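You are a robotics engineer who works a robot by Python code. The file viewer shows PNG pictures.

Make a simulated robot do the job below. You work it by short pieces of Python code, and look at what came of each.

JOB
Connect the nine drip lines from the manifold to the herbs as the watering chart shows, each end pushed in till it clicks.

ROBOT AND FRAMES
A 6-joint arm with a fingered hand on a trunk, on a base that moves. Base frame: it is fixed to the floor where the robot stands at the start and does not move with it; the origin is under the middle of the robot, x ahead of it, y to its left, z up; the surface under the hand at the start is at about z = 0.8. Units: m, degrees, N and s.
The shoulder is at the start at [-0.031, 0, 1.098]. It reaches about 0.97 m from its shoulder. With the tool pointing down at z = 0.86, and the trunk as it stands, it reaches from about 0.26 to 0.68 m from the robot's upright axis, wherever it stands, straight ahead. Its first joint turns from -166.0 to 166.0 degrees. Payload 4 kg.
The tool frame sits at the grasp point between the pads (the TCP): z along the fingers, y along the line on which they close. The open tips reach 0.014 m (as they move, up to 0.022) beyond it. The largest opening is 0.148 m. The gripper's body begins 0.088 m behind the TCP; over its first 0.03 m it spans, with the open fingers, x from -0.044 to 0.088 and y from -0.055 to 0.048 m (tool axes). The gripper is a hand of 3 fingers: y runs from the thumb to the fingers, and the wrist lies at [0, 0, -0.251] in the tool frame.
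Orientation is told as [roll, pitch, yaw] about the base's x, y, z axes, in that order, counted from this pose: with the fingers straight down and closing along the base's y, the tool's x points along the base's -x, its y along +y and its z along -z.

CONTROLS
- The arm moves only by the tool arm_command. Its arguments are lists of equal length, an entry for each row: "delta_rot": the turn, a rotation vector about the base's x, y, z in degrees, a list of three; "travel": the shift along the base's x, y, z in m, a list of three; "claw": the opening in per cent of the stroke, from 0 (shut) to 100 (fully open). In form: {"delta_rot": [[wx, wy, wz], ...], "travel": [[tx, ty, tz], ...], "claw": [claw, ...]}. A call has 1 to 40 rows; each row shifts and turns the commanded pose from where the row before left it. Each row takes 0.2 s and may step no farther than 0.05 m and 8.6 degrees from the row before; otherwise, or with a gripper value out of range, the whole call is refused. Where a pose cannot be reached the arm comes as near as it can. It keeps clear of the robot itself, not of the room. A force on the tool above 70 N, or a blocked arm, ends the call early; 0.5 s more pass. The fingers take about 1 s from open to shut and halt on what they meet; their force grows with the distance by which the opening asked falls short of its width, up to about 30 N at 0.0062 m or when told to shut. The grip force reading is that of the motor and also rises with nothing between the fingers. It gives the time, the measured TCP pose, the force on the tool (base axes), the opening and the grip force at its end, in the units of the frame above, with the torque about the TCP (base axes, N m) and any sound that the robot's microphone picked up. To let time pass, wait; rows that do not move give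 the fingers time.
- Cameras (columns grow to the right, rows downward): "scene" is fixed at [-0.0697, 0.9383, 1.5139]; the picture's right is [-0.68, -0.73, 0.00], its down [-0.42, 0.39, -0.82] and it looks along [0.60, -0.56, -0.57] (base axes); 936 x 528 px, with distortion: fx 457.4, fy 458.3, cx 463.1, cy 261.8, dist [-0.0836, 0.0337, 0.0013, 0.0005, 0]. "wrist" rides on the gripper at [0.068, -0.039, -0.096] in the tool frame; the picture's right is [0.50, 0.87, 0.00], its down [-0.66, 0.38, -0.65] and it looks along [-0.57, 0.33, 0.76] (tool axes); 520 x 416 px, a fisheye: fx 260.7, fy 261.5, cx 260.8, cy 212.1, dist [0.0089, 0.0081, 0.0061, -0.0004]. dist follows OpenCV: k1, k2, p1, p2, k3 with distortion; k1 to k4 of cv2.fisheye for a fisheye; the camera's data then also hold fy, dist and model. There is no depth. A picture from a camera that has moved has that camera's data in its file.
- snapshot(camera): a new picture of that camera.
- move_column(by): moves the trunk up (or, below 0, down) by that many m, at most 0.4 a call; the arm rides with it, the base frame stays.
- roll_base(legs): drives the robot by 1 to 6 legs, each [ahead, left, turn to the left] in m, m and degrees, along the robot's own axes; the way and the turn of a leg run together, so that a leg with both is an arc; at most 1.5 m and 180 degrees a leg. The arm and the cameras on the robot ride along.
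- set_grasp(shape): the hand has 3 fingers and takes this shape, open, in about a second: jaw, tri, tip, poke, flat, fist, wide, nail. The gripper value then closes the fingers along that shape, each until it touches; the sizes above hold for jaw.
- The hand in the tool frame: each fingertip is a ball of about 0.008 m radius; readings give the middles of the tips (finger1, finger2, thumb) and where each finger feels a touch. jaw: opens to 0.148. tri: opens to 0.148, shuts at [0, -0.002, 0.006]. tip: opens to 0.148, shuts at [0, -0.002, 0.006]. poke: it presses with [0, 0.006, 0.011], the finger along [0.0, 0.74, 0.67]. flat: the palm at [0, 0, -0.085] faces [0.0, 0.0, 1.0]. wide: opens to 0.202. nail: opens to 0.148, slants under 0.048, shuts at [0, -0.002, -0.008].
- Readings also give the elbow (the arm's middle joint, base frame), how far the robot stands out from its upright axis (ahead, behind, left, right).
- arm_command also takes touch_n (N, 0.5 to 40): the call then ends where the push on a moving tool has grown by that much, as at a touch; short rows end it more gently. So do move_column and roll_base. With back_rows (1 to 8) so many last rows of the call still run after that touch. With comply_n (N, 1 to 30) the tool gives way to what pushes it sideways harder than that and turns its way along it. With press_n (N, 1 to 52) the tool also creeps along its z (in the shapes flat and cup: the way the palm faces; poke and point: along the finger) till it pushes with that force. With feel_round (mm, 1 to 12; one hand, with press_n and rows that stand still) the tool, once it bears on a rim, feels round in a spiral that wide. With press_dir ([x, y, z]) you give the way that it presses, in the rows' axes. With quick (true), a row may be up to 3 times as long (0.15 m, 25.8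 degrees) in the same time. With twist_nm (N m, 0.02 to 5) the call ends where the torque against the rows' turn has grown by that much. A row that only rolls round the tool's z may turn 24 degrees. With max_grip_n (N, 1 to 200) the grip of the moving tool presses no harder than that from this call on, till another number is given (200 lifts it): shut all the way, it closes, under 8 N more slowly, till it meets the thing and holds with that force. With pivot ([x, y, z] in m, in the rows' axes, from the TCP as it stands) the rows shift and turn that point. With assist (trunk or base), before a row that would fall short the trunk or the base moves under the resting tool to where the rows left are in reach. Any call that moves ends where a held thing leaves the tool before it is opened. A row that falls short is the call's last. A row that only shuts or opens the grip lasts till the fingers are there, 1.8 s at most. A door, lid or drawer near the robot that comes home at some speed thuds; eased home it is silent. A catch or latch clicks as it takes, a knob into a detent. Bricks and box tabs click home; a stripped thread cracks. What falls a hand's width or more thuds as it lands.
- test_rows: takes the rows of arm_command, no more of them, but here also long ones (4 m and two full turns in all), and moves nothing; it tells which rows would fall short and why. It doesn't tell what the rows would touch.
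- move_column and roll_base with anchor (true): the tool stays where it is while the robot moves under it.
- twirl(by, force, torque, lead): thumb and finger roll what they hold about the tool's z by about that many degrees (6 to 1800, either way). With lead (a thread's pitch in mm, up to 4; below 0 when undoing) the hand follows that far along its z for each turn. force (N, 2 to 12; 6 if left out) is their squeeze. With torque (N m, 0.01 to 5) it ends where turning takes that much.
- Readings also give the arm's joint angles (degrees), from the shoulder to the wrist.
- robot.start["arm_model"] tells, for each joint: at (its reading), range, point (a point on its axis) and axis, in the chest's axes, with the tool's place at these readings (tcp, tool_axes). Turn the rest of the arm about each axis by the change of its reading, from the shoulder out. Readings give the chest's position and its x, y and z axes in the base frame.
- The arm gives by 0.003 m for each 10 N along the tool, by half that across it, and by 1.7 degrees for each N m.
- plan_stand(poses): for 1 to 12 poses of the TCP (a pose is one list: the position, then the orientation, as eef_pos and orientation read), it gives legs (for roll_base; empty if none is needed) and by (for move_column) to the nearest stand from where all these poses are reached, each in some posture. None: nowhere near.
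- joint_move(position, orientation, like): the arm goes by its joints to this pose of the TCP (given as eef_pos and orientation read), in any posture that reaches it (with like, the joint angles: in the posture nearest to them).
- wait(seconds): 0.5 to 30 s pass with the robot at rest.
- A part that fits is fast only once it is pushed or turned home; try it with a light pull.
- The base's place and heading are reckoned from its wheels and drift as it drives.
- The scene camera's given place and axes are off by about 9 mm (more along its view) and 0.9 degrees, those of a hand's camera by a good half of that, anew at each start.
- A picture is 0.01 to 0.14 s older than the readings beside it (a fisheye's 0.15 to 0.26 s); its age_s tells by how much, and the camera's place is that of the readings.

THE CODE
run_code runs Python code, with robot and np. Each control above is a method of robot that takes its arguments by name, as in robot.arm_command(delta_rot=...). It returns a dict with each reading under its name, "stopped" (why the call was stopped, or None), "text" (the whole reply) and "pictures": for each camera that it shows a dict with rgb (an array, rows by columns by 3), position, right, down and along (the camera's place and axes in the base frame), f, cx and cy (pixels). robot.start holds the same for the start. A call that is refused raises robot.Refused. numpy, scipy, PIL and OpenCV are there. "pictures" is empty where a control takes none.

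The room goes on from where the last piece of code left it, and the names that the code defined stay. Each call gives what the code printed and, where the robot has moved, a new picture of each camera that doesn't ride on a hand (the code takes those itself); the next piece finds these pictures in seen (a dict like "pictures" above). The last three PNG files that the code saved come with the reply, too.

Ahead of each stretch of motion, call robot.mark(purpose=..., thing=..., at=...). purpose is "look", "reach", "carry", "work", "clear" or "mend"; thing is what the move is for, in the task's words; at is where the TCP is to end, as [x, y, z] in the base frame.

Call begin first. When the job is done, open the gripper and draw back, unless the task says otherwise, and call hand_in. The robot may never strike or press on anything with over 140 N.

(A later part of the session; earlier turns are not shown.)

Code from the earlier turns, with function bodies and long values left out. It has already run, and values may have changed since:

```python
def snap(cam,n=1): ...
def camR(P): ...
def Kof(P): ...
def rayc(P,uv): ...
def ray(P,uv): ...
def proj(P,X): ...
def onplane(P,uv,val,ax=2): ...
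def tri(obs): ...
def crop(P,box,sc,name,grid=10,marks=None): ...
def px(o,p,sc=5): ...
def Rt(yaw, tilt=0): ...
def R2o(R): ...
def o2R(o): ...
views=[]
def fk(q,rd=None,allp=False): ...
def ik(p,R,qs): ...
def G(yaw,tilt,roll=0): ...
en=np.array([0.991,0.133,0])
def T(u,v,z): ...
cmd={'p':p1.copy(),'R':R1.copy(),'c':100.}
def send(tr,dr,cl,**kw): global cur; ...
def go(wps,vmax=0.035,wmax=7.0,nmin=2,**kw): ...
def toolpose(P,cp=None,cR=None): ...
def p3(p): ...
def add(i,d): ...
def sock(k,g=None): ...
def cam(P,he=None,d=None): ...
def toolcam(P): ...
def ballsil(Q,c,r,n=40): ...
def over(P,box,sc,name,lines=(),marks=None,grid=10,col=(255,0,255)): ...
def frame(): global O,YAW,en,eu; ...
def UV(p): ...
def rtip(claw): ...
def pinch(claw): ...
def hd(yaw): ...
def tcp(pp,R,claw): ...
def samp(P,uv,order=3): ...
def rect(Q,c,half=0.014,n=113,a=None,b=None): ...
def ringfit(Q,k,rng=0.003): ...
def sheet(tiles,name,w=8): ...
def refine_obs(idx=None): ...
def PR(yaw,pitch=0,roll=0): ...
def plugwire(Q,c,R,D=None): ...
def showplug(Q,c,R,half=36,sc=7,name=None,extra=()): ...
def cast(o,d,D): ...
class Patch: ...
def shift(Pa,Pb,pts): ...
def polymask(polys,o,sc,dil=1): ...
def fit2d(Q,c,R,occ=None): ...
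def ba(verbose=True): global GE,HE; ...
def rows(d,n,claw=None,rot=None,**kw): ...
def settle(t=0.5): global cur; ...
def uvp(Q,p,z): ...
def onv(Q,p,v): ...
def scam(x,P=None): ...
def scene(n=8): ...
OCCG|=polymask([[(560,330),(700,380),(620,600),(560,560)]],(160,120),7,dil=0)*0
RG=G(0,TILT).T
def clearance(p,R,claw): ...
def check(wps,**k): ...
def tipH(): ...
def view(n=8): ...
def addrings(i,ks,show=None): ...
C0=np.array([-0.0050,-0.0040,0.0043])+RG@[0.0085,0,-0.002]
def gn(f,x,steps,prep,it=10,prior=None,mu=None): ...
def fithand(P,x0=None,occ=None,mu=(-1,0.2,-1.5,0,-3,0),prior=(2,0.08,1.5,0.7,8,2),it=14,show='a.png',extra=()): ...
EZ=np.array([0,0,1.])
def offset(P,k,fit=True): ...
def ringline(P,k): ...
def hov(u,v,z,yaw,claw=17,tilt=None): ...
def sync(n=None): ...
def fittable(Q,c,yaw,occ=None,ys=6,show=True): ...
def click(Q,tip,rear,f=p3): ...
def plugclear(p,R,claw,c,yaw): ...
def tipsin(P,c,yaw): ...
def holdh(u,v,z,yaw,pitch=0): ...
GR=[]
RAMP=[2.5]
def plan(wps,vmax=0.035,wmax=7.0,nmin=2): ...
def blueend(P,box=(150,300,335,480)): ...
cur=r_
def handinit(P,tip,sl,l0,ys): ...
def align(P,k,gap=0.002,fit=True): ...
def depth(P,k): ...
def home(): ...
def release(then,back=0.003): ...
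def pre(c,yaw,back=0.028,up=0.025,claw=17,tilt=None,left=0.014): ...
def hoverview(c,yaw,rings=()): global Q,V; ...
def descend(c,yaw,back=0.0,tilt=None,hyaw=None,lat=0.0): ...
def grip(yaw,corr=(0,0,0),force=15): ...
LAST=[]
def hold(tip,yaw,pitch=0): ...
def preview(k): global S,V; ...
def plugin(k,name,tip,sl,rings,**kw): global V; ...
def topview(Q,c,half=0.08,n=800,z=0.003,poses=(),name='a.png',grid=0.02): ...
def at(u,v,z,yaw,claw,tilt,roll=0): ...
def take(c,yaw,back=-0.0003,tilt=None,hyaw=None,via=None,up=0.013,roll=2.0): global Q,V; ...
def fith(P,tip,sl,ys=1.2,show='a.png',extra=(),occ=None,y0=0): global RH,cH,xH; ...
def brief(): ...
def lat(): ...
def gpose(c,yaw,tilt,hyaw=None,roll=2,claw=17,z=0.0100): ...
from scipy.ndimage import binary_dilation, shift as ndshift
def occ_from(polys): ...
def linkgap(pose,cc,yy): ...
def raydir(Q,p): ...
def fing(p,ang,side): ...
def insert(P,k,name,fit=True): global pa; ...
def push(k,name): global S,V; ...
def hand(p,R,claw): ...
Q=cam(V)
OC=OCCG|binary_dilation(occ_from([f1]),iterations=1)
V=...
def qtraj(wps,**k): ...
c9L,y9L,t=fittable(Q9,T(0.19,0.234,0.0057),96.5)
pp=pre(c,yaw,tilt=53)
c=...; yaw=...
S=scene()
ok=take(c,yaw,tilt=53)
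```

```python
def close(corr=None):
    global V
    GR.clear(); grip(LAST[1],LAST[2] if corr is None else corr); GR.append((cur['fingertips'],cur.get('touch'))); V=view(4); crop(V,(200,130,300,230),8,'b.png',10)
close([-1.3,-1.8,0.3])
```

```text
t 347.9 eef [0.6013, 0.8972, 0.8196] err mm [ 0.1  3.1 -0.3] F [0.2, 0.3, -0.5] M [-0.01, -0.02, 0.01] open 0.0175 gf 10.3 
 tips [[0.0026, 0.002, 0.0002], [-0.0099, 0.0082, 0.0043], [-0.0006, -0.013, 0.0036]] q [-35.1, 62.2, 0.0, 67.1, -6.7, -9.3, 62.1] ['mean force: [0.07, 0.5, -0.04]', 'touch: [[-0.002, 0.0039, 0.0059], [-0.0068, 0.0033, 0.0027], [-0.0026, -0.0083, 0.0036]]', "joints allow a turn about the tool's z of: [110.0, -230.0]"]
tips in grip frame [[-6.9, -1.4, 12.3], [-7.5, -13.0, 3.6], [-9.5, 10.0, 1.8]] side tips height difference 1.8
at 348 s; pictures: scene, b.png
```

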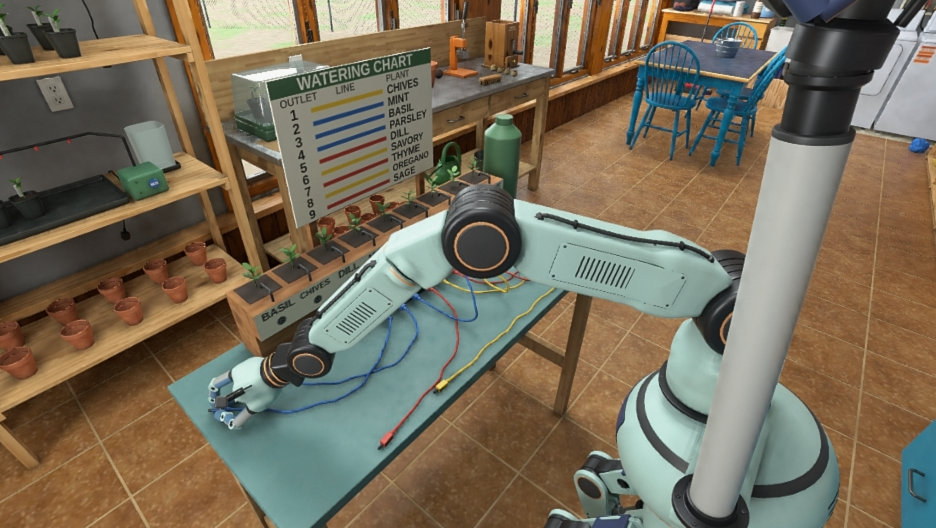

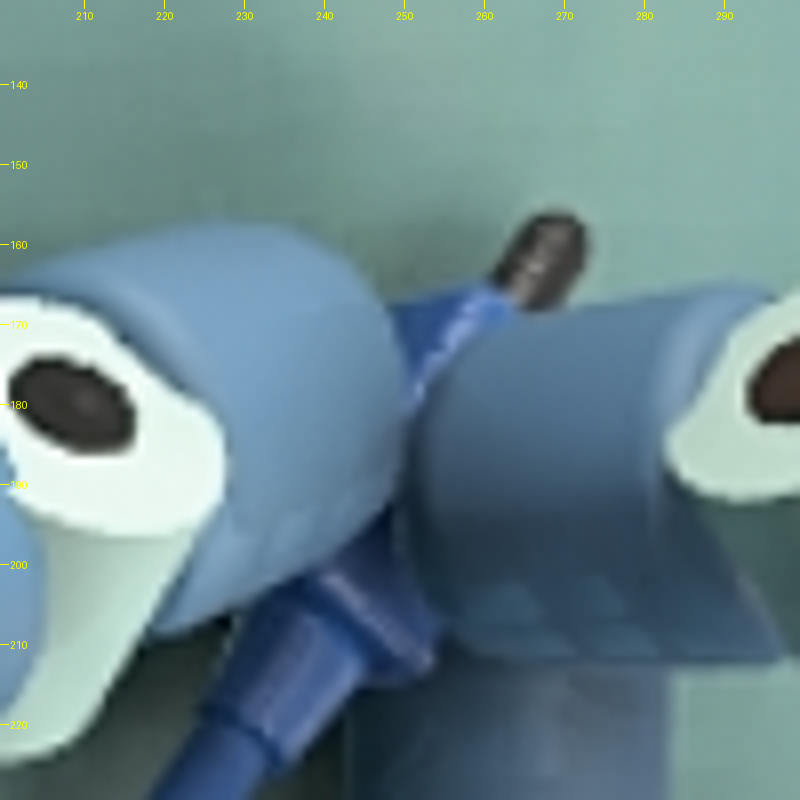

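```python
fith(V,(268.5,159.7),(229.5,222),ys=3); sync()
k='MINT'; cH=C0+RG@np.array([-2.6,-0.9,-1.6])*1e-3; RH=RG@PR(0,2)
w=[holdh(0.497,-0.022,0.04,46,0),holdh(0.435,0.03,0.16,38,12),holdh(0.3,0.06,0.285,24,18),holdh(0.15,0.05,0.305,12,15),holdh(0.08,0.02,0.22,8,7),holdh(0.083,-0.004,0.137,6.5,-1),hold(sock(k)-0.014*en,YAW)]
RAMP[0]=3.5
if check(w):
    robot.mark(purpose='carry',thing='blue line from outlet 2 to the mint',at=w[-1][0].tolist())
    go(w); RAMP[0]=2.5; GR.append((cur['fingertips'],cur.get('touch'))); preview(k); GR.append((cur['fingertips'],cur.get('touch')))
```

```text
lat -1.27 init [-3.  -1.3 -0.5  1.6  0.5  0. ] inhand [-2.91 -1.27 -0.41  1.34  1.55 -4.42] rms 0.62 tip [19.88 -0.6   0.21] px [[269.7 159.3]]
rows 23 ok True min [-39.   5.   0.  67.  -6. -49.  40.] max [-12.  62.   0. 133.  29.  -9.  61.] step 8.0 {'planter': 27, 'table': 4}
t 353.0 eef [0.6239, 0.4775, 0.9205] err mm [ 0.6 -1.2  0.9] F [-0.5, 0.1, 0.6] M [-0.01, 0.01, -0.02] open 0.0161 gf 6.5 
 tips [[0.0053, 0.0027, 0.0013], [-0.0105, 0.0062, 0.0036], [0.0004, -0.0133, 0.0039]] q [-11.4, 30.0, 0.0, 119.2, 20.3, -35.4, 48.9] ['touch: [-, [-0.0077, 0.002, 0.0044], [-0.0031, -0.0091, 0.0048]]', "joints allow a turn about the tool's z of: [120.0, -220.0]"]
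t 353.5 eef [0.6245, 0.4769, 0.9204] err mm [ 1.2 -1.8  0.8] F [0.0, -0.8, -1.2] M [0.01, 0.02, -0.02] open 0.0161 gf 6.5 
 tips [[0.0053, 0.0027, 0.0013], [-0.0105, 0.0062, 0.0036], [0.0004, -0.0133, 0.0039]] q [-11.3, 30.1, 0.0, 119.1, 20.2, -35.4, 48.9] ['mean force: [-0.43, 0.13, 0.03]', 'touch: [-, [-0.0084, 0.0027, 0.004], [-0.0028, -0.0094, 0.0039]]']
at 353 s; pictures: scene, b.png, a.png
```

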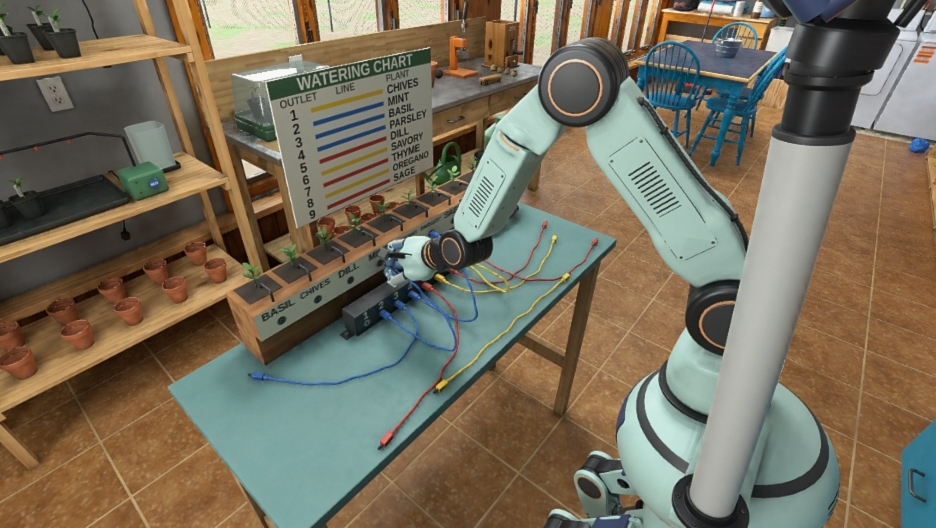

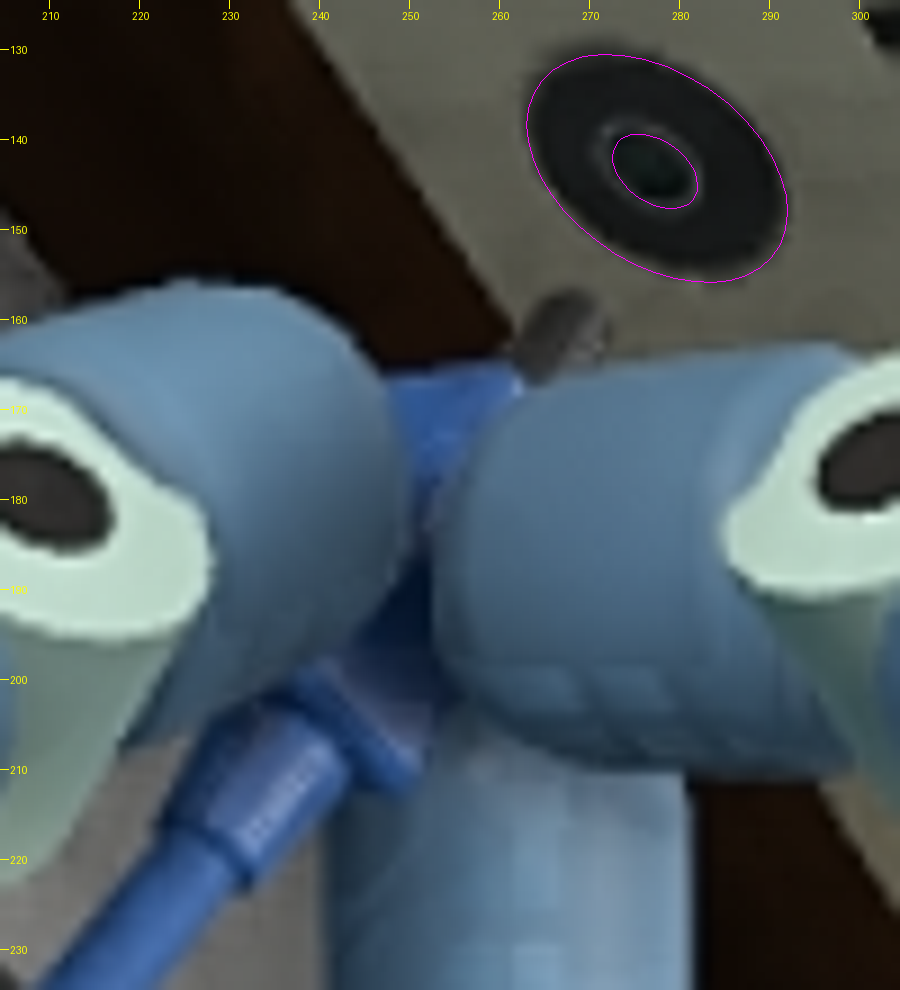

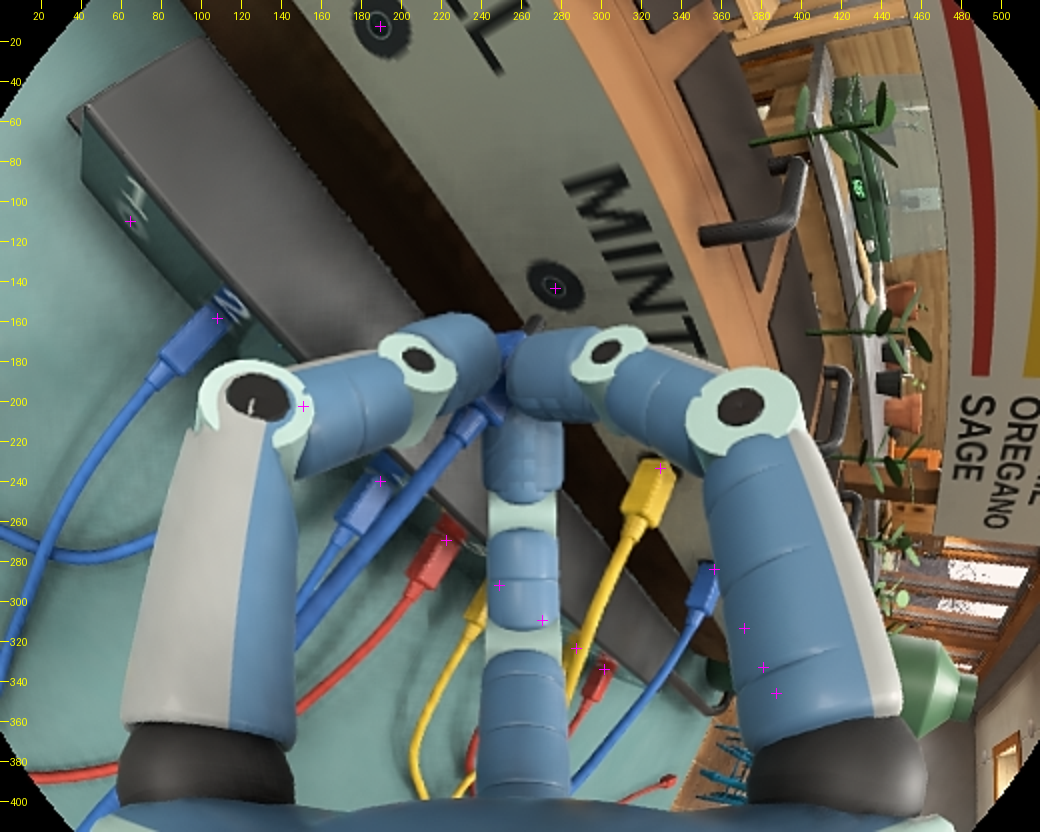

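```python
addrings(len(views)-1,['MINT','DILL']); ba(False)
for ys in (1.2,6,2.5):
    fith(V,(268,160.5),(227,219),ys=ys,occ=OC,extra=ringline(V,k),show='a.png' if ys==2.5 else None); offset(V,k)
```

```text
MINT [0.45 0.21]; DILL [0.53 0.34]; 
lat -0.65 init [-2.4 -0.7 -1.7 -1.1  0.5  0. ] inhand [-2.59 -0.65 -1.35 -0.45  1.42 -0.31] rms 0.35 tip [20.21 -0.88 -0.78] px [[268.8 159.5]]
socket MINT - tip (in,left,up) mm [12.81  1.58 -0.45] ring res [ 0.   -0.02 -0.03] plug yaw -0.4 pitch -0.5
lat -0.65 init [-2.4 -0.7 -1.7 -1.4  0.3  0. ] inhand [-2.37 -0.65 -1.52 -1.3   0.85 -0.26] rms 0.33 tip [20.42 -1.31 -1.18] px [[268.8 159.9]]
socket MINT - tip (in,left,up) mm [12.61  2.   -0.04] ring res [ 0.   -0.02 -0.03] plug yaw -1.2 pitch -1.1
lat -0.65 init [-2.4 -0.7 -1.7 -1.4  0.3  0. ] inhand [-2.42 -0.65 -1.5  -1.02  0.97 -0.14] rms 0.33 tip [20.37 -1.17 -1.11] px [[268.7 159.8]]
socket MINT - tip (in,left,up) mm [12.66  1.86 -0.11] ring res [ 0.   -0.02 -0.03] plug yaw -1.0 pitch -1.0
at 353 s; pictures: a.png
```

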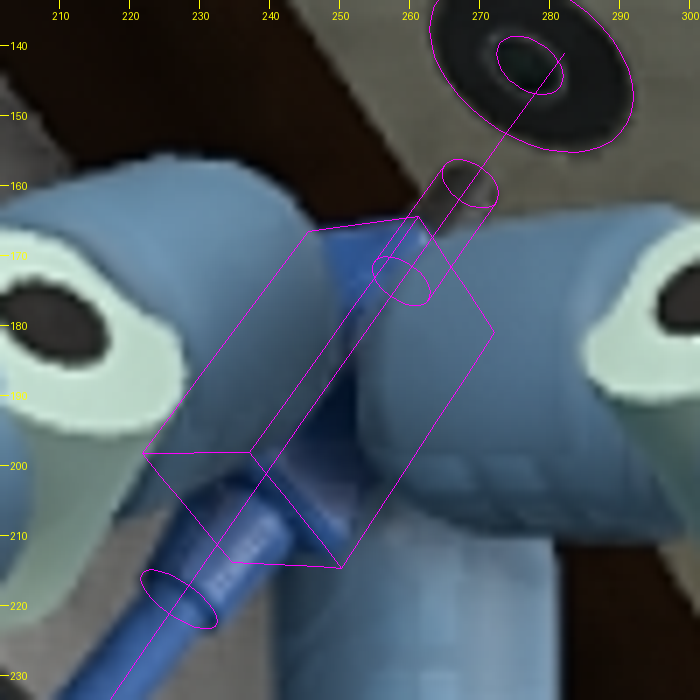

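```python
push(k,'blue line from outlet 2 into the mint socket')
```

```text
shift [ 8.8  2.4 -0.6] turn [ 0.1 -1.   1. ]
left over (left,up) -1.3 -0.0 gap 5.5
t 356.2 eef [0.6381, 0.4814, 0.92] err mm [-2.4  0.4  1. ] F [-1.4, -0.2, 0.5] M [-0.02, -0.02, -0.02] open 0.0163 gf 7.1 
 tips [[0.0053, 0.0027, 0.0013], [-0.0105, 0.0062, 0.0036], [0.0004, -0.0133, 0.0039]] q [-10.7, 31.5, 0.0, 116.7, 18.3, -34.7, 49.4] ['touch: [-, [-0.0079, 0.0015, 0.0043], [-0.0026, -0.0096, 0.003]]', "joints allow a turn about the tool's z of: [120.0, -220.0]"]
depth about 1.4
t 358.6 eef [0.6469, 0.4822, 0.9203] err mm [-7.4 -0.4  1.3] F [-11.1, -2.5, 5.1] M [-0.01, 0.06, 0.01] open 0.0168 gf 15.1 
 tips [[0.0005, -0.0009, -0.0015], [-0.0111, 0.006, 0.0029], [0.0, -0.0134, 0.0045]] q [-10.4, 32.4, 0.0, 114.3, 18.5, -33.1, 48.9] ['touch: [[-0.0026, 0.0001, 0.0067], [-0.0088, 0.0007, 0.0036], [-0.0033, -0.0089, 0.003]]', "joints allow a turn about the tool's z of: [120.0, -220.0]", 'heard: snap']
depth about 10.3
SNAP
at 359 s; pictures: scene, b.png, c.png
```

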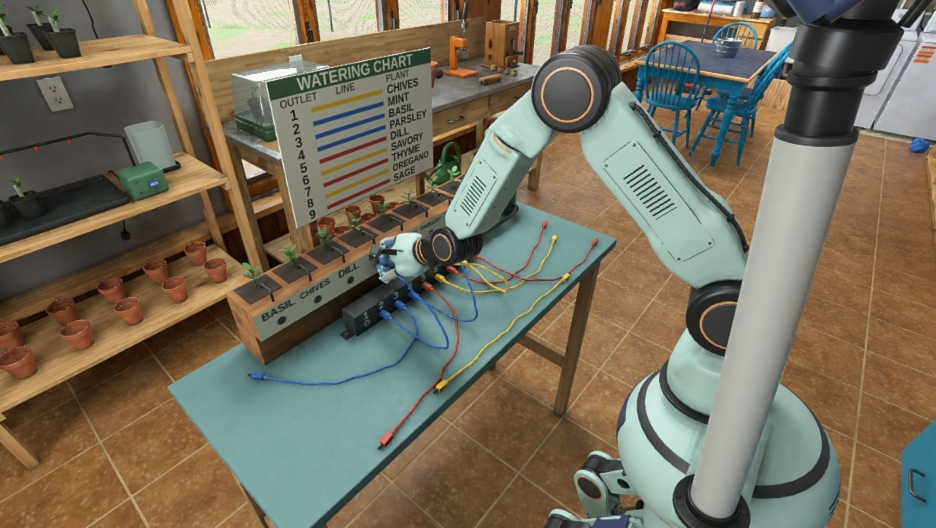

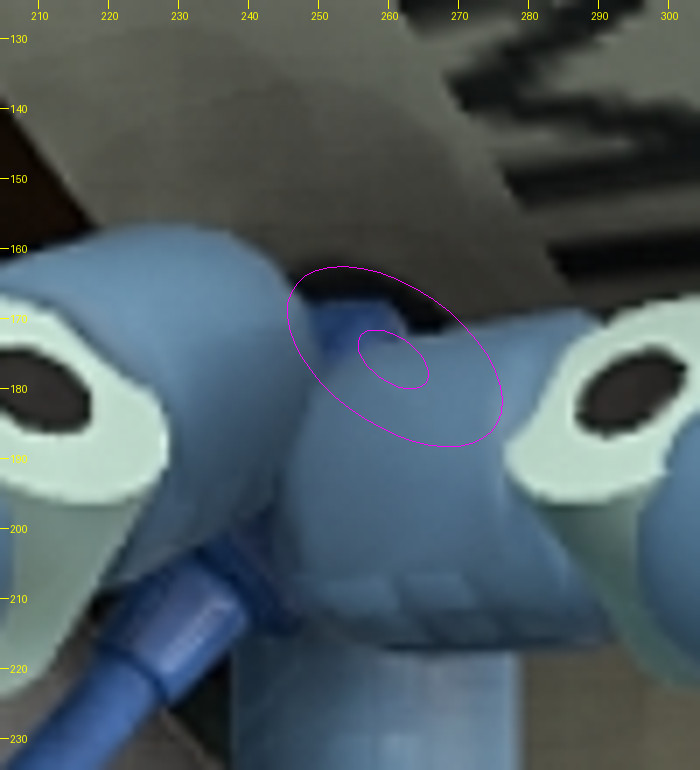

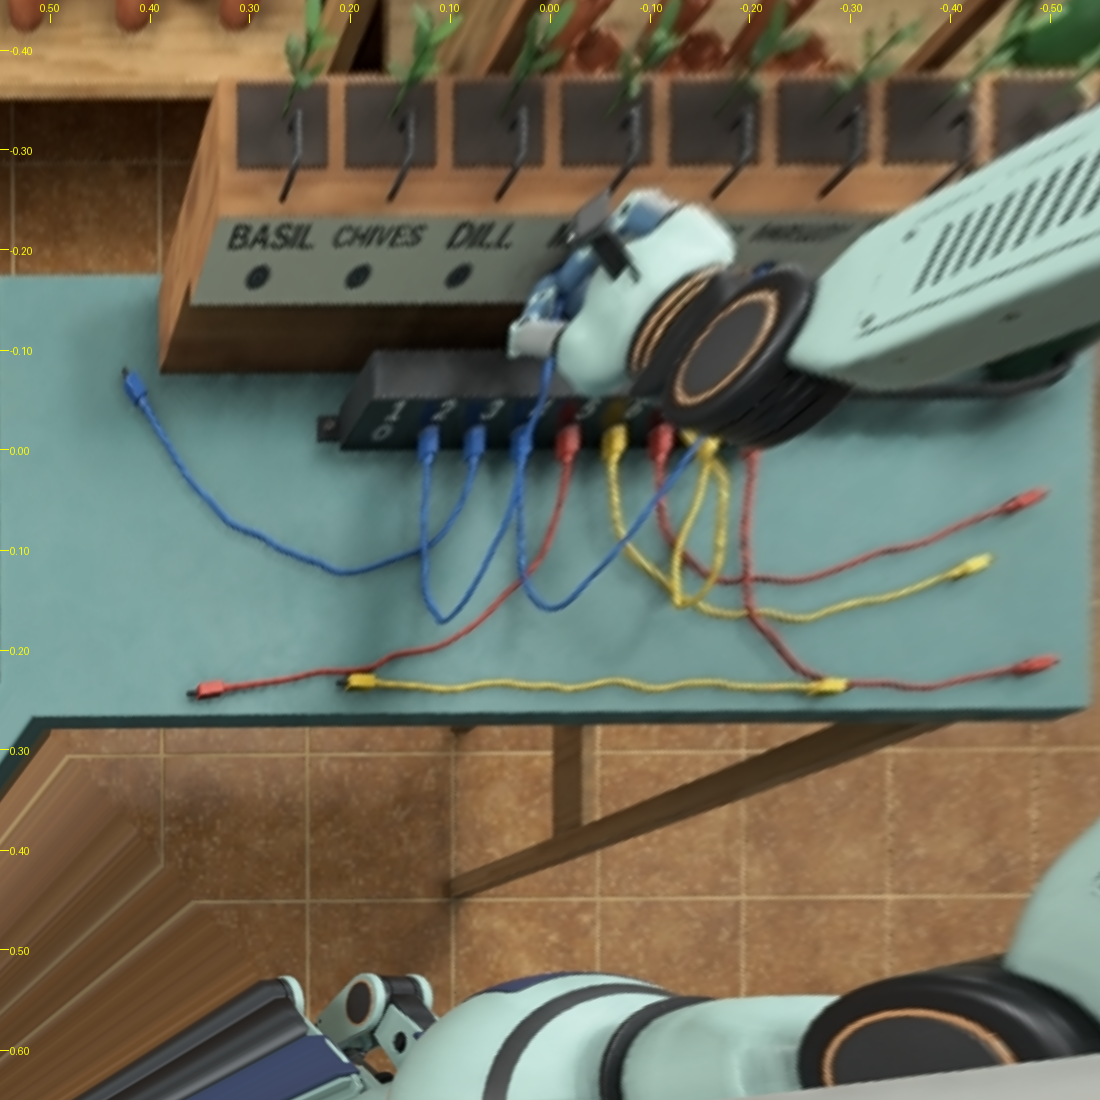

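```python
c=c9L.copy(); yaw=95.5
pp=pre(c,yaw,back=0.008,up=0.02,tilt=46,left=0.008)
w1=[hov(0.10,0.02,0.17,14,tilt=52),hov(0.2,0.15,0.16,58,tilt=45),at(0.262,0.256,0.06,92,17,40,2),at(0.264,0.261,0.022,95,17,40,2)]
w2=[at(0.264,0.260,0.0096,95,17,40,2),at(0.264,0.24,0.0093,95,17,40,2),at(0.262,0.212,0.0093,95,17,40,2),at(0.25,0.222,0.028,95,17,42,1),pp]
robot.mark(purpose='reach',thing='last yellow drip line, for outlet 1',at=pp[0].tolist())
RAMP[0]=3
if check(w1+w2) and release(w1):
    sync_p=np.array(cur['eef_pos'])-cmd['p']; print('offset',sync_p.round(4)); cmd['p']=cmd['p']+sync_p*0.7
    RAMP[0]=1.5
    robot.mark(purpose='work',thing='red line lying against the yellow plug',at=w2[2][0].tolist())
    go(w2,vmax=0.012); RAMP[0]=2.5
    c,yaw=hoverview(c,yaw); topview(Q,T(0.19,0.2,0),0.08,800,0.0025,[gpose(c,yaw,48)],name='c.png',grid=0.01)
```

```text
rows 21 ok False min [-16.  12.   0. 113. -96. -46.  49.] max [ -0.  37.   0. 133.  18. -22. 100.] step 16.0 {'planter': -4, 'plants': 11, 'table': 6}
at 359 s; pictures: none, as the robot has not moved
```

```python
p0=cmd['p'].copy(); cmd['p']=p0-en*0.022+EZ*0.014; ok=check(w1+w2); cmd['p']=p0
if ok and release(w1):
    sync_p=np.array(cur['eef_pos'])-cmd['p']; print('offset',sync_p.round(4)); cmd['p']=cmd['p']+sync_p*0.7
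    RAMP[0]=1.5
    robot.mark(purpose='work',thing='red line lying against the yellow plug',at=w2[2][0].tolist())
    go(w2,vmax=0.012); RAMP[0]=2.5
    c,yaw=hoverview(c,yaw); topview(Q,T(0.19,0.2,0),0.08,800,0.0025,[gpose(c,yaw,48)],name='c.png',grid=0.01)
```

```text
rows 20 ok True min [-16.  12.   0. 118. -96. -46.  49.] max [ -0.  37.   0. 133.  19. -21. 100.] step 17.0 {'planter': 18, 'plants': 30, 'table': 6}
rows 16 ok True min [-16.  12.   0. 120. -90. -44.  50.] max [ -9.  32.   0. 133.  16. -21. 100.] step 16.0 {'planter': 10, 'plants': 20, 'table': 19}
t 363.0 eef [0.3355, 0.6292, 0.8312] err mm [ 0.9 -1.2 -1.8] F [-0.8, 0.0, -0.7] M [-0.01, 0.02, -0.02] open 0.0257 gf 0.0 
 tips [[0.0178, 0.0098, 0.0067], [-0.0169, 0.0086, 0.0053], [0.0002, -0.0195, 0.0055]] q [-16.6, 32.5, 0.0, 128.0, -86.8, -35.4, 80.1] ["joints allow a turn about the tool's z of: [90.0, -250.0]"]
offset [ 0.0009 -0.0012 -0.0018]
t 366.4 eef [0.3608, 0.5448, 0.8417] err mm [-3.  -0.8  1.6] F [-0.4, 0.8, 0.0] M [0.01, 0.01, -0.01] open 0.0257 gf 0.0 
 tips [[0.0178, 0.0098, 0.0067], [-0.0169, 0.0086, 0.0053], [0.0002, -0.0195, 0.0055]] q [-0.6, 32.9, 0.0, 129.1, -95.8, -45.9, 72.3] ["joints allow a turn about the tool's z of: [100.0, -240.0]"]
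t 366.9 eef [0.361, 0.5452, 0.8417] err mm [-2.8 -0.4  1.6] F [-0.3, 0.3, 0.2] M [0.02, 0.02, 0.02] open 0.0257 gf 0.0 
 tips [[0.0178, 0.0098, 0.0067], [-0.0169, 0.0086, 0.0053], [0.0002, -0.0195, 0.0055]] q [-0.6, 32.9, 0.0, 129.1, -95.8, -45.8, 72.4] ['mean force: [0.06, 0.3, -0.05]']
plug uv [0.1914 0.2322 0.0057] yaw 95.4 dx [ 0.63 -0.44 -0.06] rms 0.88
at 367 s; pictures: scene, a.png, b.png, c.png
```

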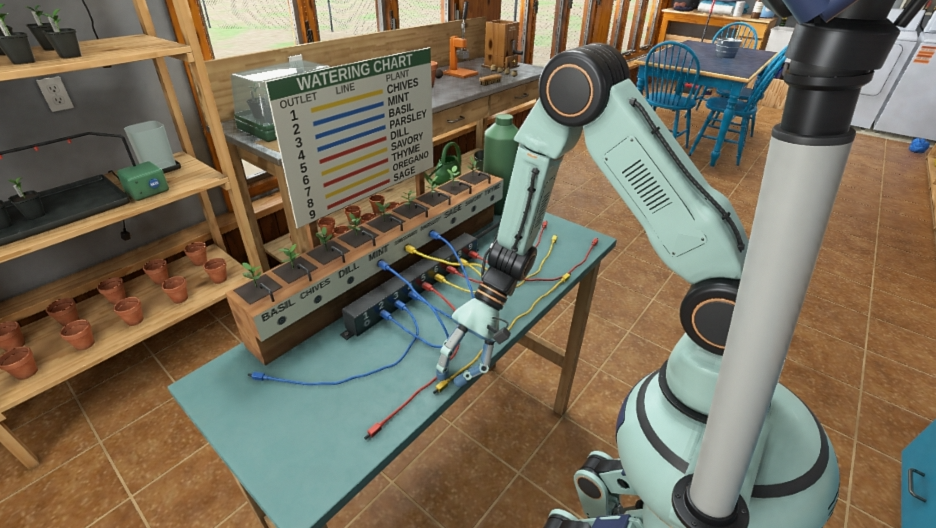

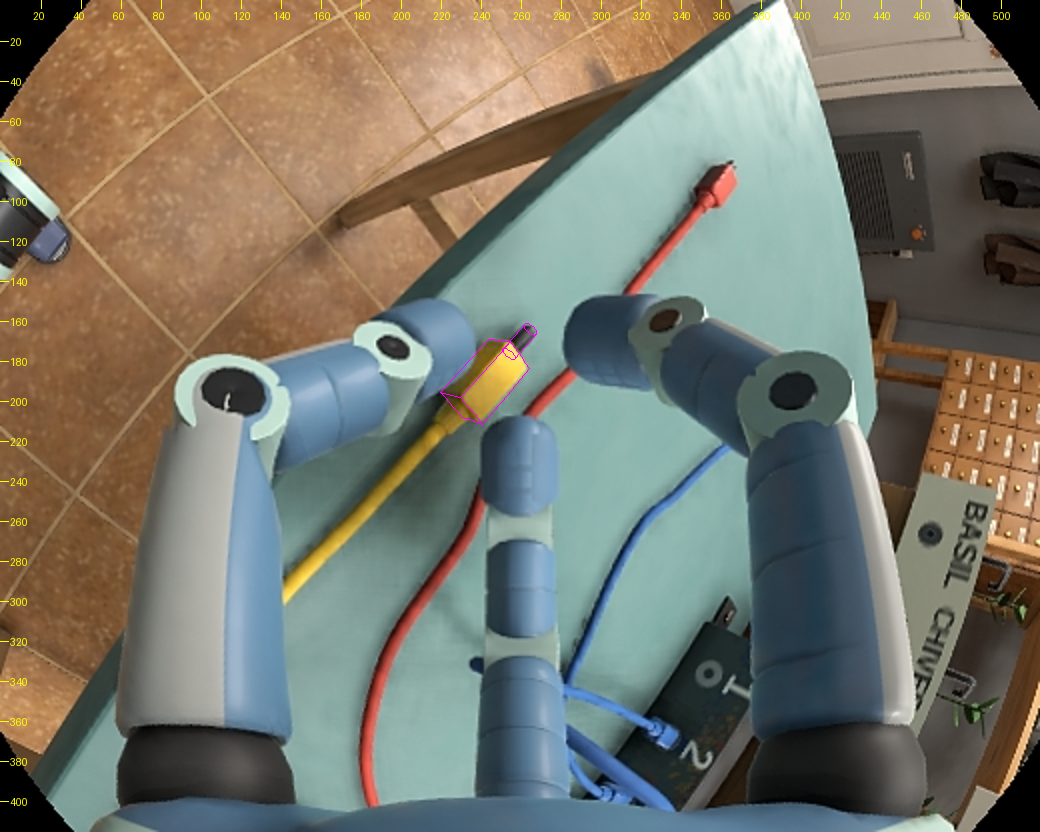

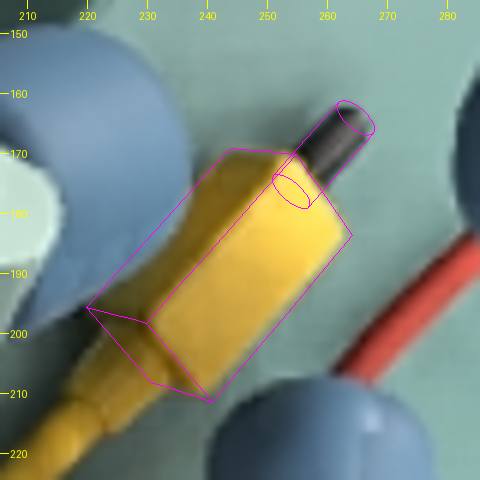

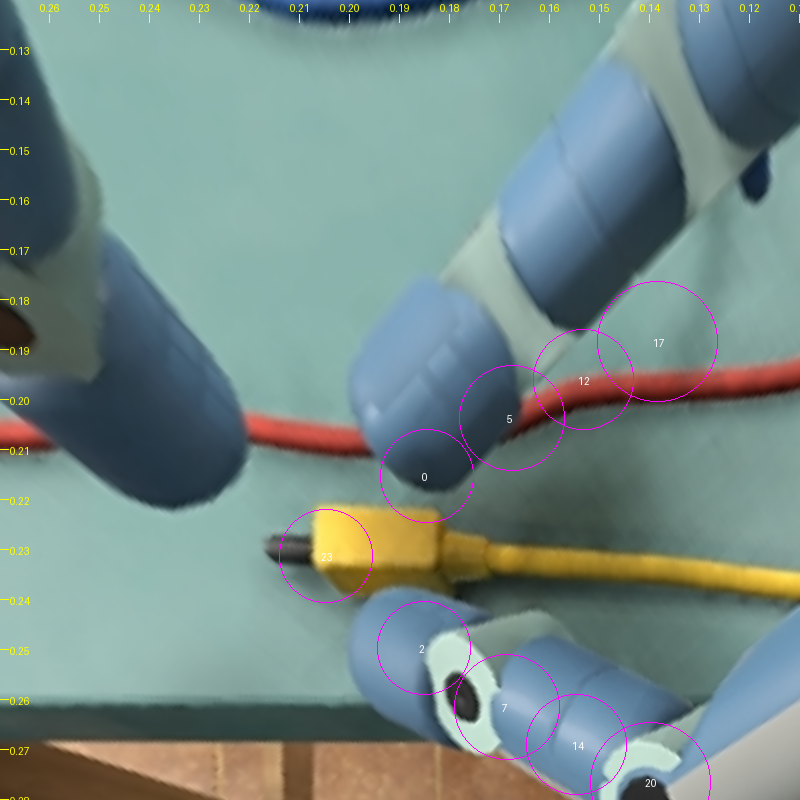

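```python
sync(); cs=c+0.002*hd(yaw+90)
g=gpose(cs,yaw,46,yaw-10,z=0.0098); wp=[(g[0]+EZ*0.012,g[1],17),g]
if check(wp,vmax=0.011,wmax=5):
    go(wp,vmax=0.011,wmax=5); settle(); V=view(); Q=cam(V)
    c2,y2,t=fittable(Q,c,yaw); m=tipsin(V,c2,y2)[1:].mean(0); corr=np.array([-5.8-m[0],(1.2-m[1]),np.clip(2.9-m[2],-2.7,0.7)]); LAST[:]=[c2,y2,corr]; print(corr)
    over(V,(180,130,330,260),5,'c.png',plugwire(Q,c2,PR(y2)),grid=20)
    if np.abs(corr).max()<3 and np.linalg.norm(cur['mean force'])<1.5 and 'touch' not in cur: close()
```

```text
rows 5 ok True min [ -2.  33.   0. 129. -96. -46.  69.] max [ -0.  36.   0. 131. -82. -45.  72.] step 6.0 {'table': 5}
t 368.4 eef [0.3721, 0.5551, 0.8223] err mm [1.6 1.2 1.2] F [0.4, -1.1, 2.9] M [-0.05, -0.11, -0.07] open 0.025 gf 0.1 
 tips [[0.0178, 0.0098, 0.0067], [-0.0168, 0.0116, 0.0059], [0.0002, -0.0195, 0.0055]] q [-2.1, 36.1, 0.0, 130.5, -81.5, -44.9, 69.2] ["joints allow a turn about the tool's z of: [100.0, -240.0]"]
t 368.9 eef [0.3706, 0.5544, 0.8208] err mm [ 0.1  0.5 -0.3] F [-0.7, -1.7, 2.3] M [-0.04, -0.08, -0.07] open 0.0256 gf 0.1 
 tips [[0.0178, 0.0098, 0.0067], [-0.0168, 0.0116, 0.0059], [0.0002, -0.0195, 0.0055]] q [-2.1, 36.1, 0.0, 130.7, -81.4, -44.9, 69.0] ['mean force: [0.14, -0.82, 2.3]']
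plug uv [0.1912 0.2328 0.0057] yaw 95.3 dx [-0.54 -0.27 -0.17] rms 0.53
tips in plug frame [[15.8, -3.0, 24.9], [-7.8, -17.1, 3.9], [-2.4, 17.9, 4.8]] mid [-5.1  0.4  4.4]
[-0.6791  0.819  -1.4528]
at 369 s; pictures: scene, c.png
```

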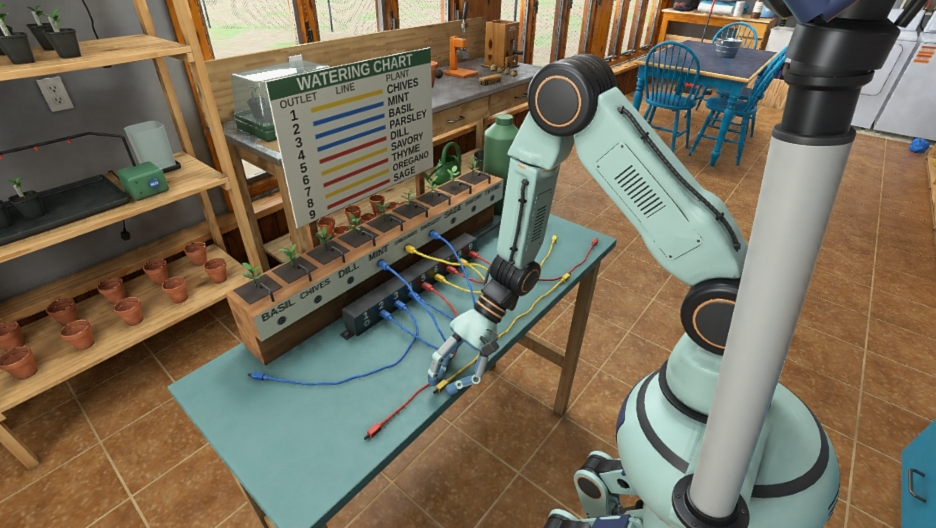

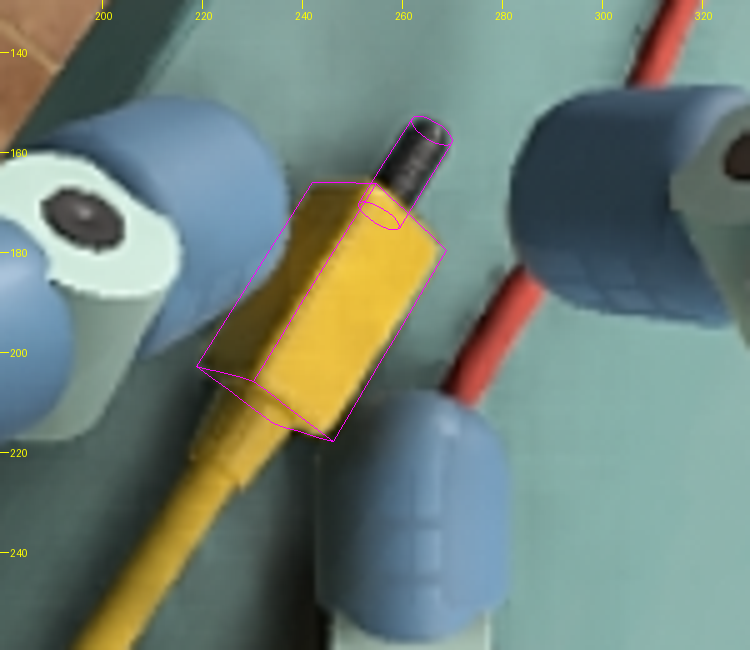

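```python
close([-0.7,2.0,-1.0])
fith(V,(268,158),(226,222),ys=6,y0=3,occ=OC); print('tips',((np.array(cur['fingertips'])-cH)@RH*1e3).round(1))
```

```text
t 370.7 eef [0.371, 0.5535, 0.8183] err mm [2.5 0.4 0.1] F [0.5, -0.5, 1.1] M [0.0, 0.01, 0.02] open 0.015 gf 10.4 
 tips [[0.0033, 0.0028, -0.0005], [-0.0094, 0.0085, 0.0032], [-0.0001, -0.0124, 0.0056]] q [-1.9, 36.6, 0.0, 130.5, -81.4, -45.1, 68.7] ['mean force: [0.17, -0.23, 1.2]', 'touch: [[-0.0019, 0.0042, 0.0071], [-0.0069, 0.0038, 0.0045], [-0.0019, -0.0067, 0.0047]]', "joints allow a turn about the tool's z of: [100.0, -240.0]"]
tips in grip frame [[-7.0, -1.7, 13.5], [-8.1, -13.0, 4.7], [-7.4, 9.7, 1.3]] side tips height difference 3.3
lat -1.82 init [-2.5 -1.8 -2.8  4.5  6.4  0. ] inhand [-1.92 -1.82 -0.78  6.77  6.63 -3.18] rms 0.88 tip [20.57  1.62  1.86] px [[270.5 155. ]]
tips [[ -3.4  -0.9  14.8]
 [ -6.9 -11.5   5.6]
 [ -3.9  11.2   3.2]]
at 371 s; pictures: scene, b.png, a.png
```

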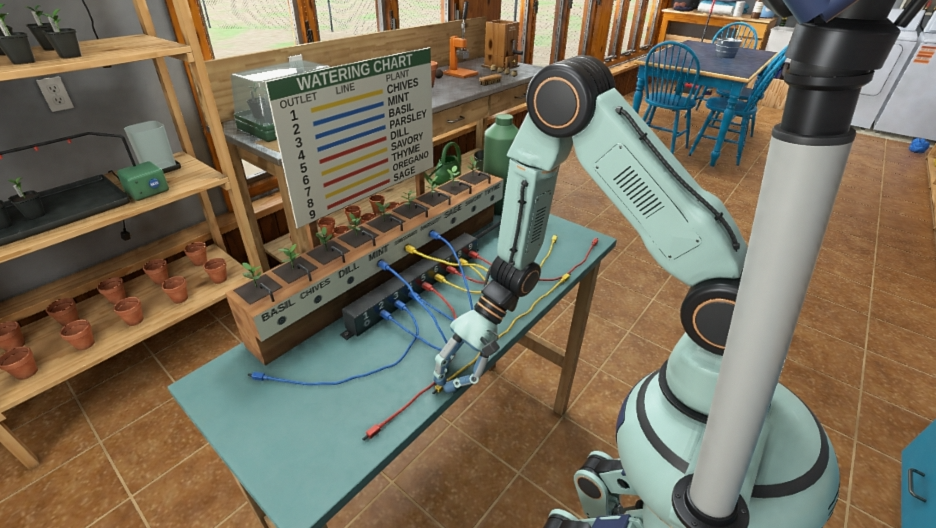

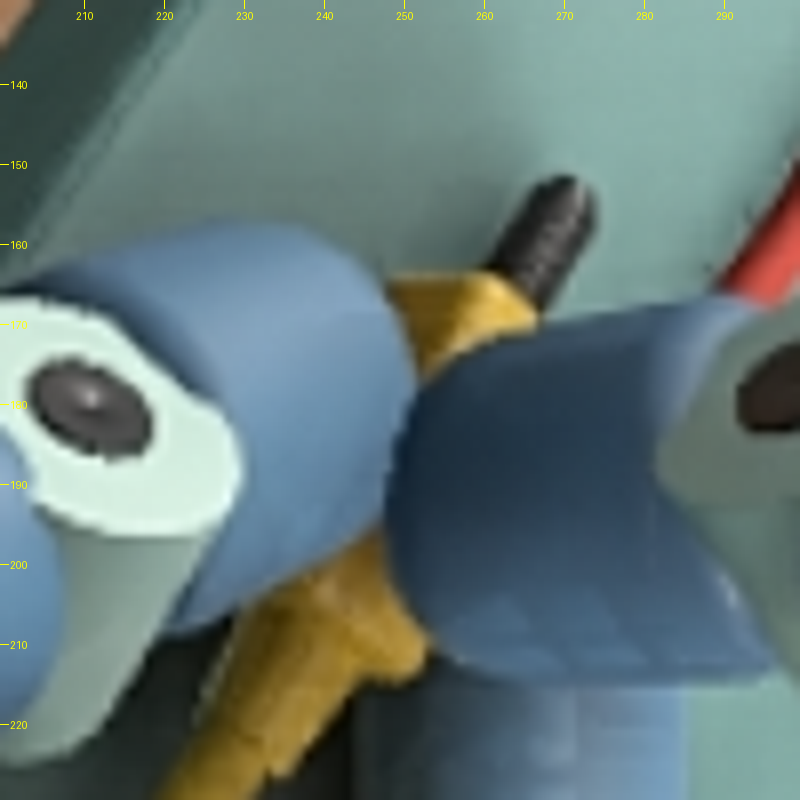

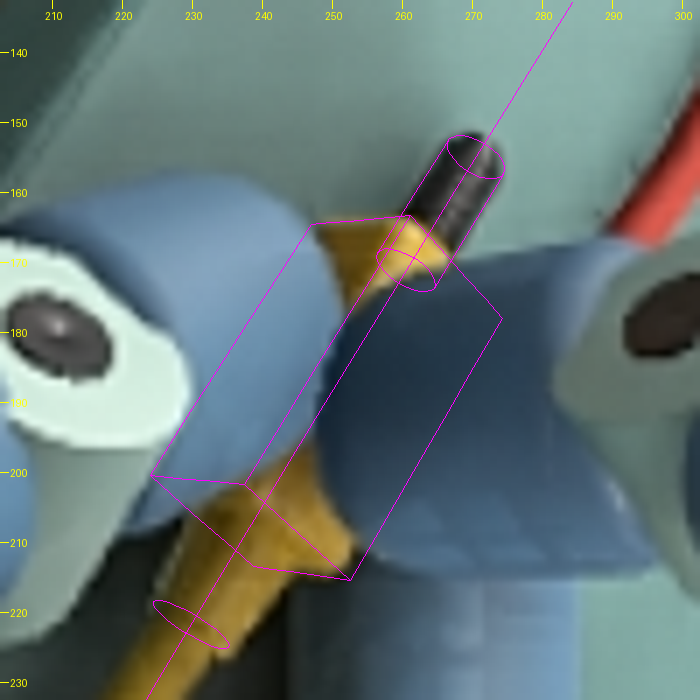

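```python
sync(); k=1; cH=C0+RG@np.array([-2.2,-1.3,-1.6])*1e-3; RH=RG@PR(3,5)
w=[holdh(0.215,0.233,0.035,88,-7),holdh(0.335,0.218,0.075,82,-3),holdh(0.315,0.15,0.10,50,-2),holdh(0.22,0.078,0.07,15,-4),hold(sock(1)-0.014*en,YAW)]
RAMP[0]=3
if check(w,vmax=0.03):
    robot.mark(purpose='carry',thing='yellow drip line for outlet 1',at=w[-1][0].tolist())
    go(w,vmax=0.03); RAMP[0]=2.5; GR.append((cur['fingertips'],cur.get('touch'))); preview(k); GR.append((cur['fingertips'],cur.get('touch')))
```

```text
rows 20 ok True min [-30.  28.   0. 117. -82. -49.  46.] max [ -2.  42.   0. 133.  40. -43.  70.] step 10.0 {'manifold': 27, 'table': 5}
t 375.0 eef [0.5607, 0.5694, 0.8331] err mm [-0.5  1.1 -0.7] F [-0.2, 0.2, -0.3] M [-0.02, -0.01, -0.02] open 0.0117 gf 10.4 
 tips [[0.0017, 0.0004, 0.0005], [-0.0069, 0.0079, 0.0039], [0.0001, -0.0095, 0.0027]] q [-26.3, 41.7, 0.0, 117.3, 39.1, -44.5, 46.0] ['touch: [-, [-0.0061, 0.0034, 0.0089], [-0.0019, -0.0064, 0.0072]]', "joints allow a turn about the tool's z of: [120.0, -210.0]"]
t 375.5 eef [0.5604, 0.5695, 0.8333] err mm [-0.8  1.2 -0.5] F [0.4, 0.7, -0.6] M [-0.03, -0.01, 0.0] open 0.0117 gf 10.4 
 tips [[0.0017, 0.0004, 0.0005], [-0.0069, 0.0079, 0.0039], [0.0001, -0.0095, 0.0027]] q [-26.4, 41.7, 0.0, 117.4, 39.0, -44.6, 46.0] ['mean force: [-0.07, -0.03, -0.43]', 'touch: [-, [-0.0056, 0.0042, 0.0091], [-0.0023, -0.0065, 0.0071]]']
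at 376 s; pictures: scene, b.png, a.png
```

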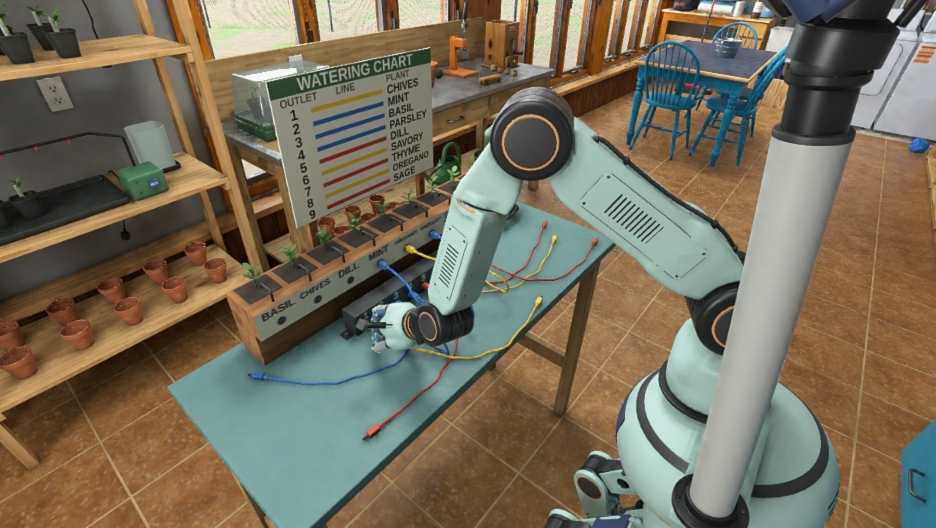

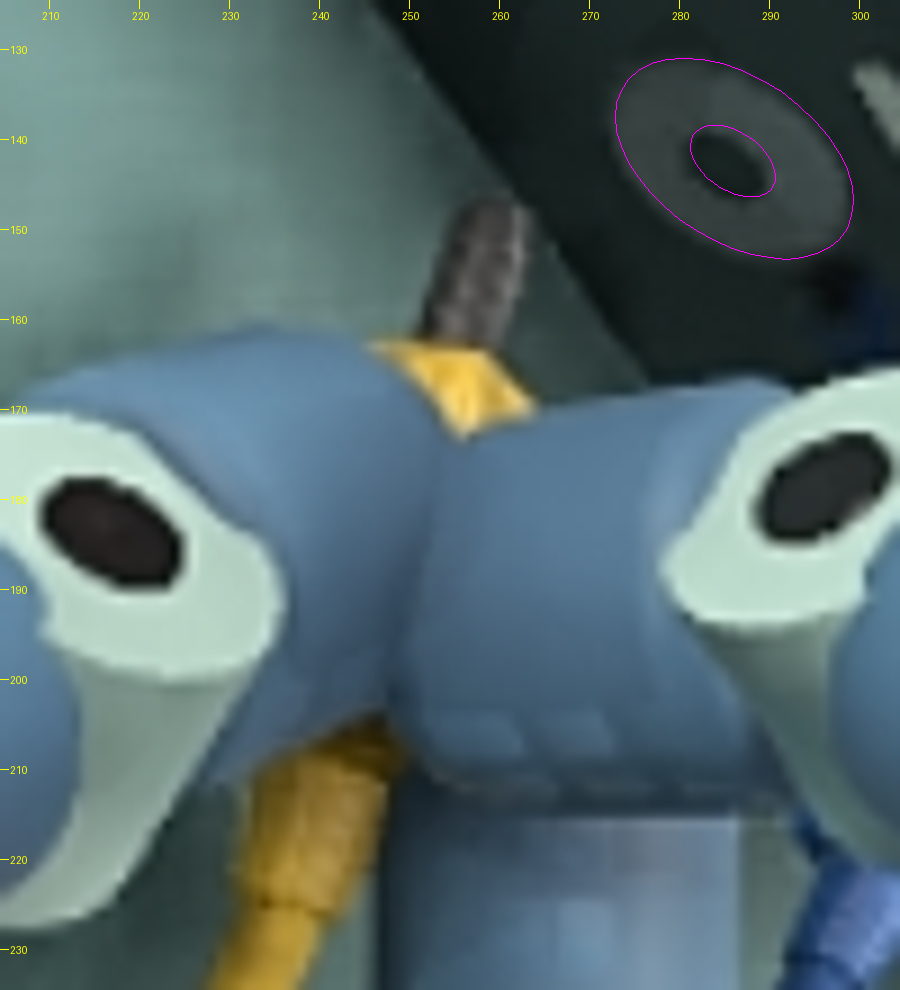

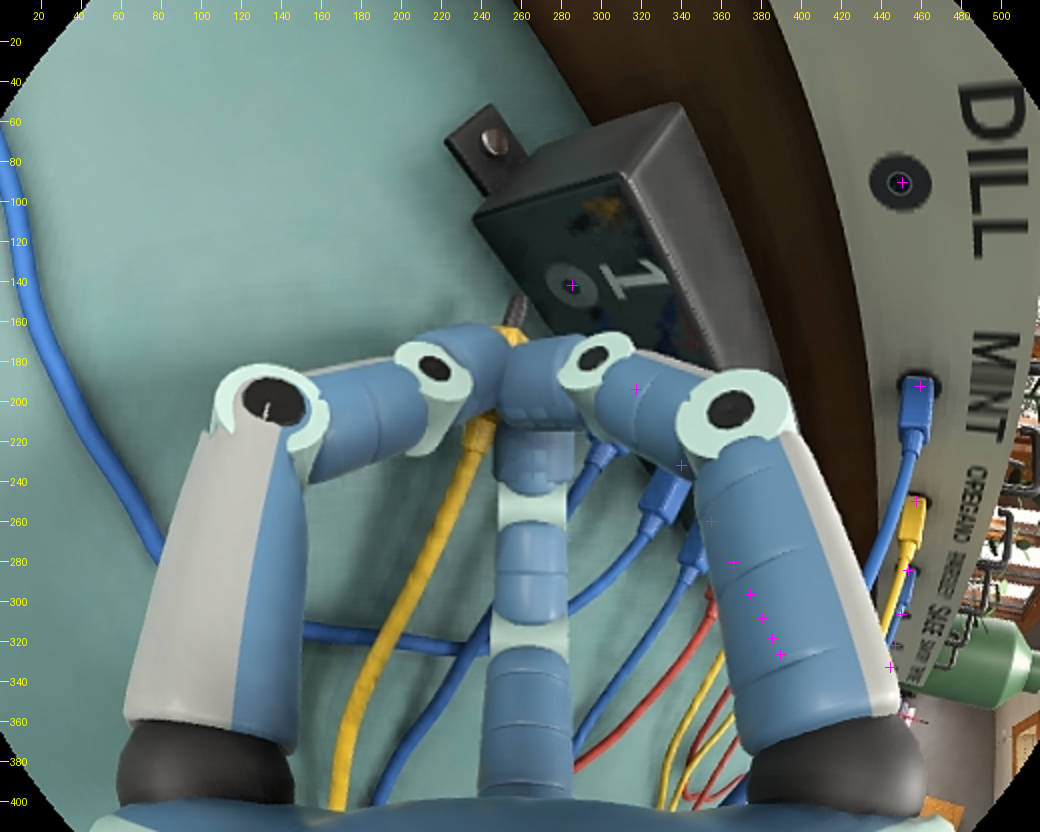

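```python
th=[(205,168),(235,160),(247,163),(256,173),(252,190),(247,203),(228,212),(205,230)]
OC3=OCCG|binary_dilation(occ_from([th,[(256,173),(285,167),(300,170),(305,215),(252,215),(247,203)]]),iterations=1)
for y0 in (10,20):
    fith(V,(259,150.5),(236,224),ys=20,y0=y0,occ=OC3); print('touch',((np.array(cur['touch'][1:])-cH)@RH*1e3).round(1))
S=scene(); topview(S,T(0.1,0.13,0),0.3,1000,0.003,[],name='c.png',grid=0.05)
```

```text
lat -1.89 init [-1.9 -1.9 -1.7 16.4 -2.4  0. ] inhand [-2.81 -1.89 -1.17 18.51 -0.29  2.15] rms 0.7 tip [18.81  7.15 -1.28] px [[259.4 150. ]]
touch [[-2.1 -6.9  3.9]
 [-1.5  4.4  2.4]]
lat -1.89 init [-1.9 -1.9 -1.7 16.4 -2.4  0. ] inhand [-2.89 -1.89 -1.08 19.15  0.41  2.14] rms 0.71 tip [18.65  7.43 -0.92] px [[259.5 149.7]]
touch [[-2.  -6.9  3.9]
 [-1.3  4.3  2.4]]
at 376 s; pictures: a.png, c.png
```

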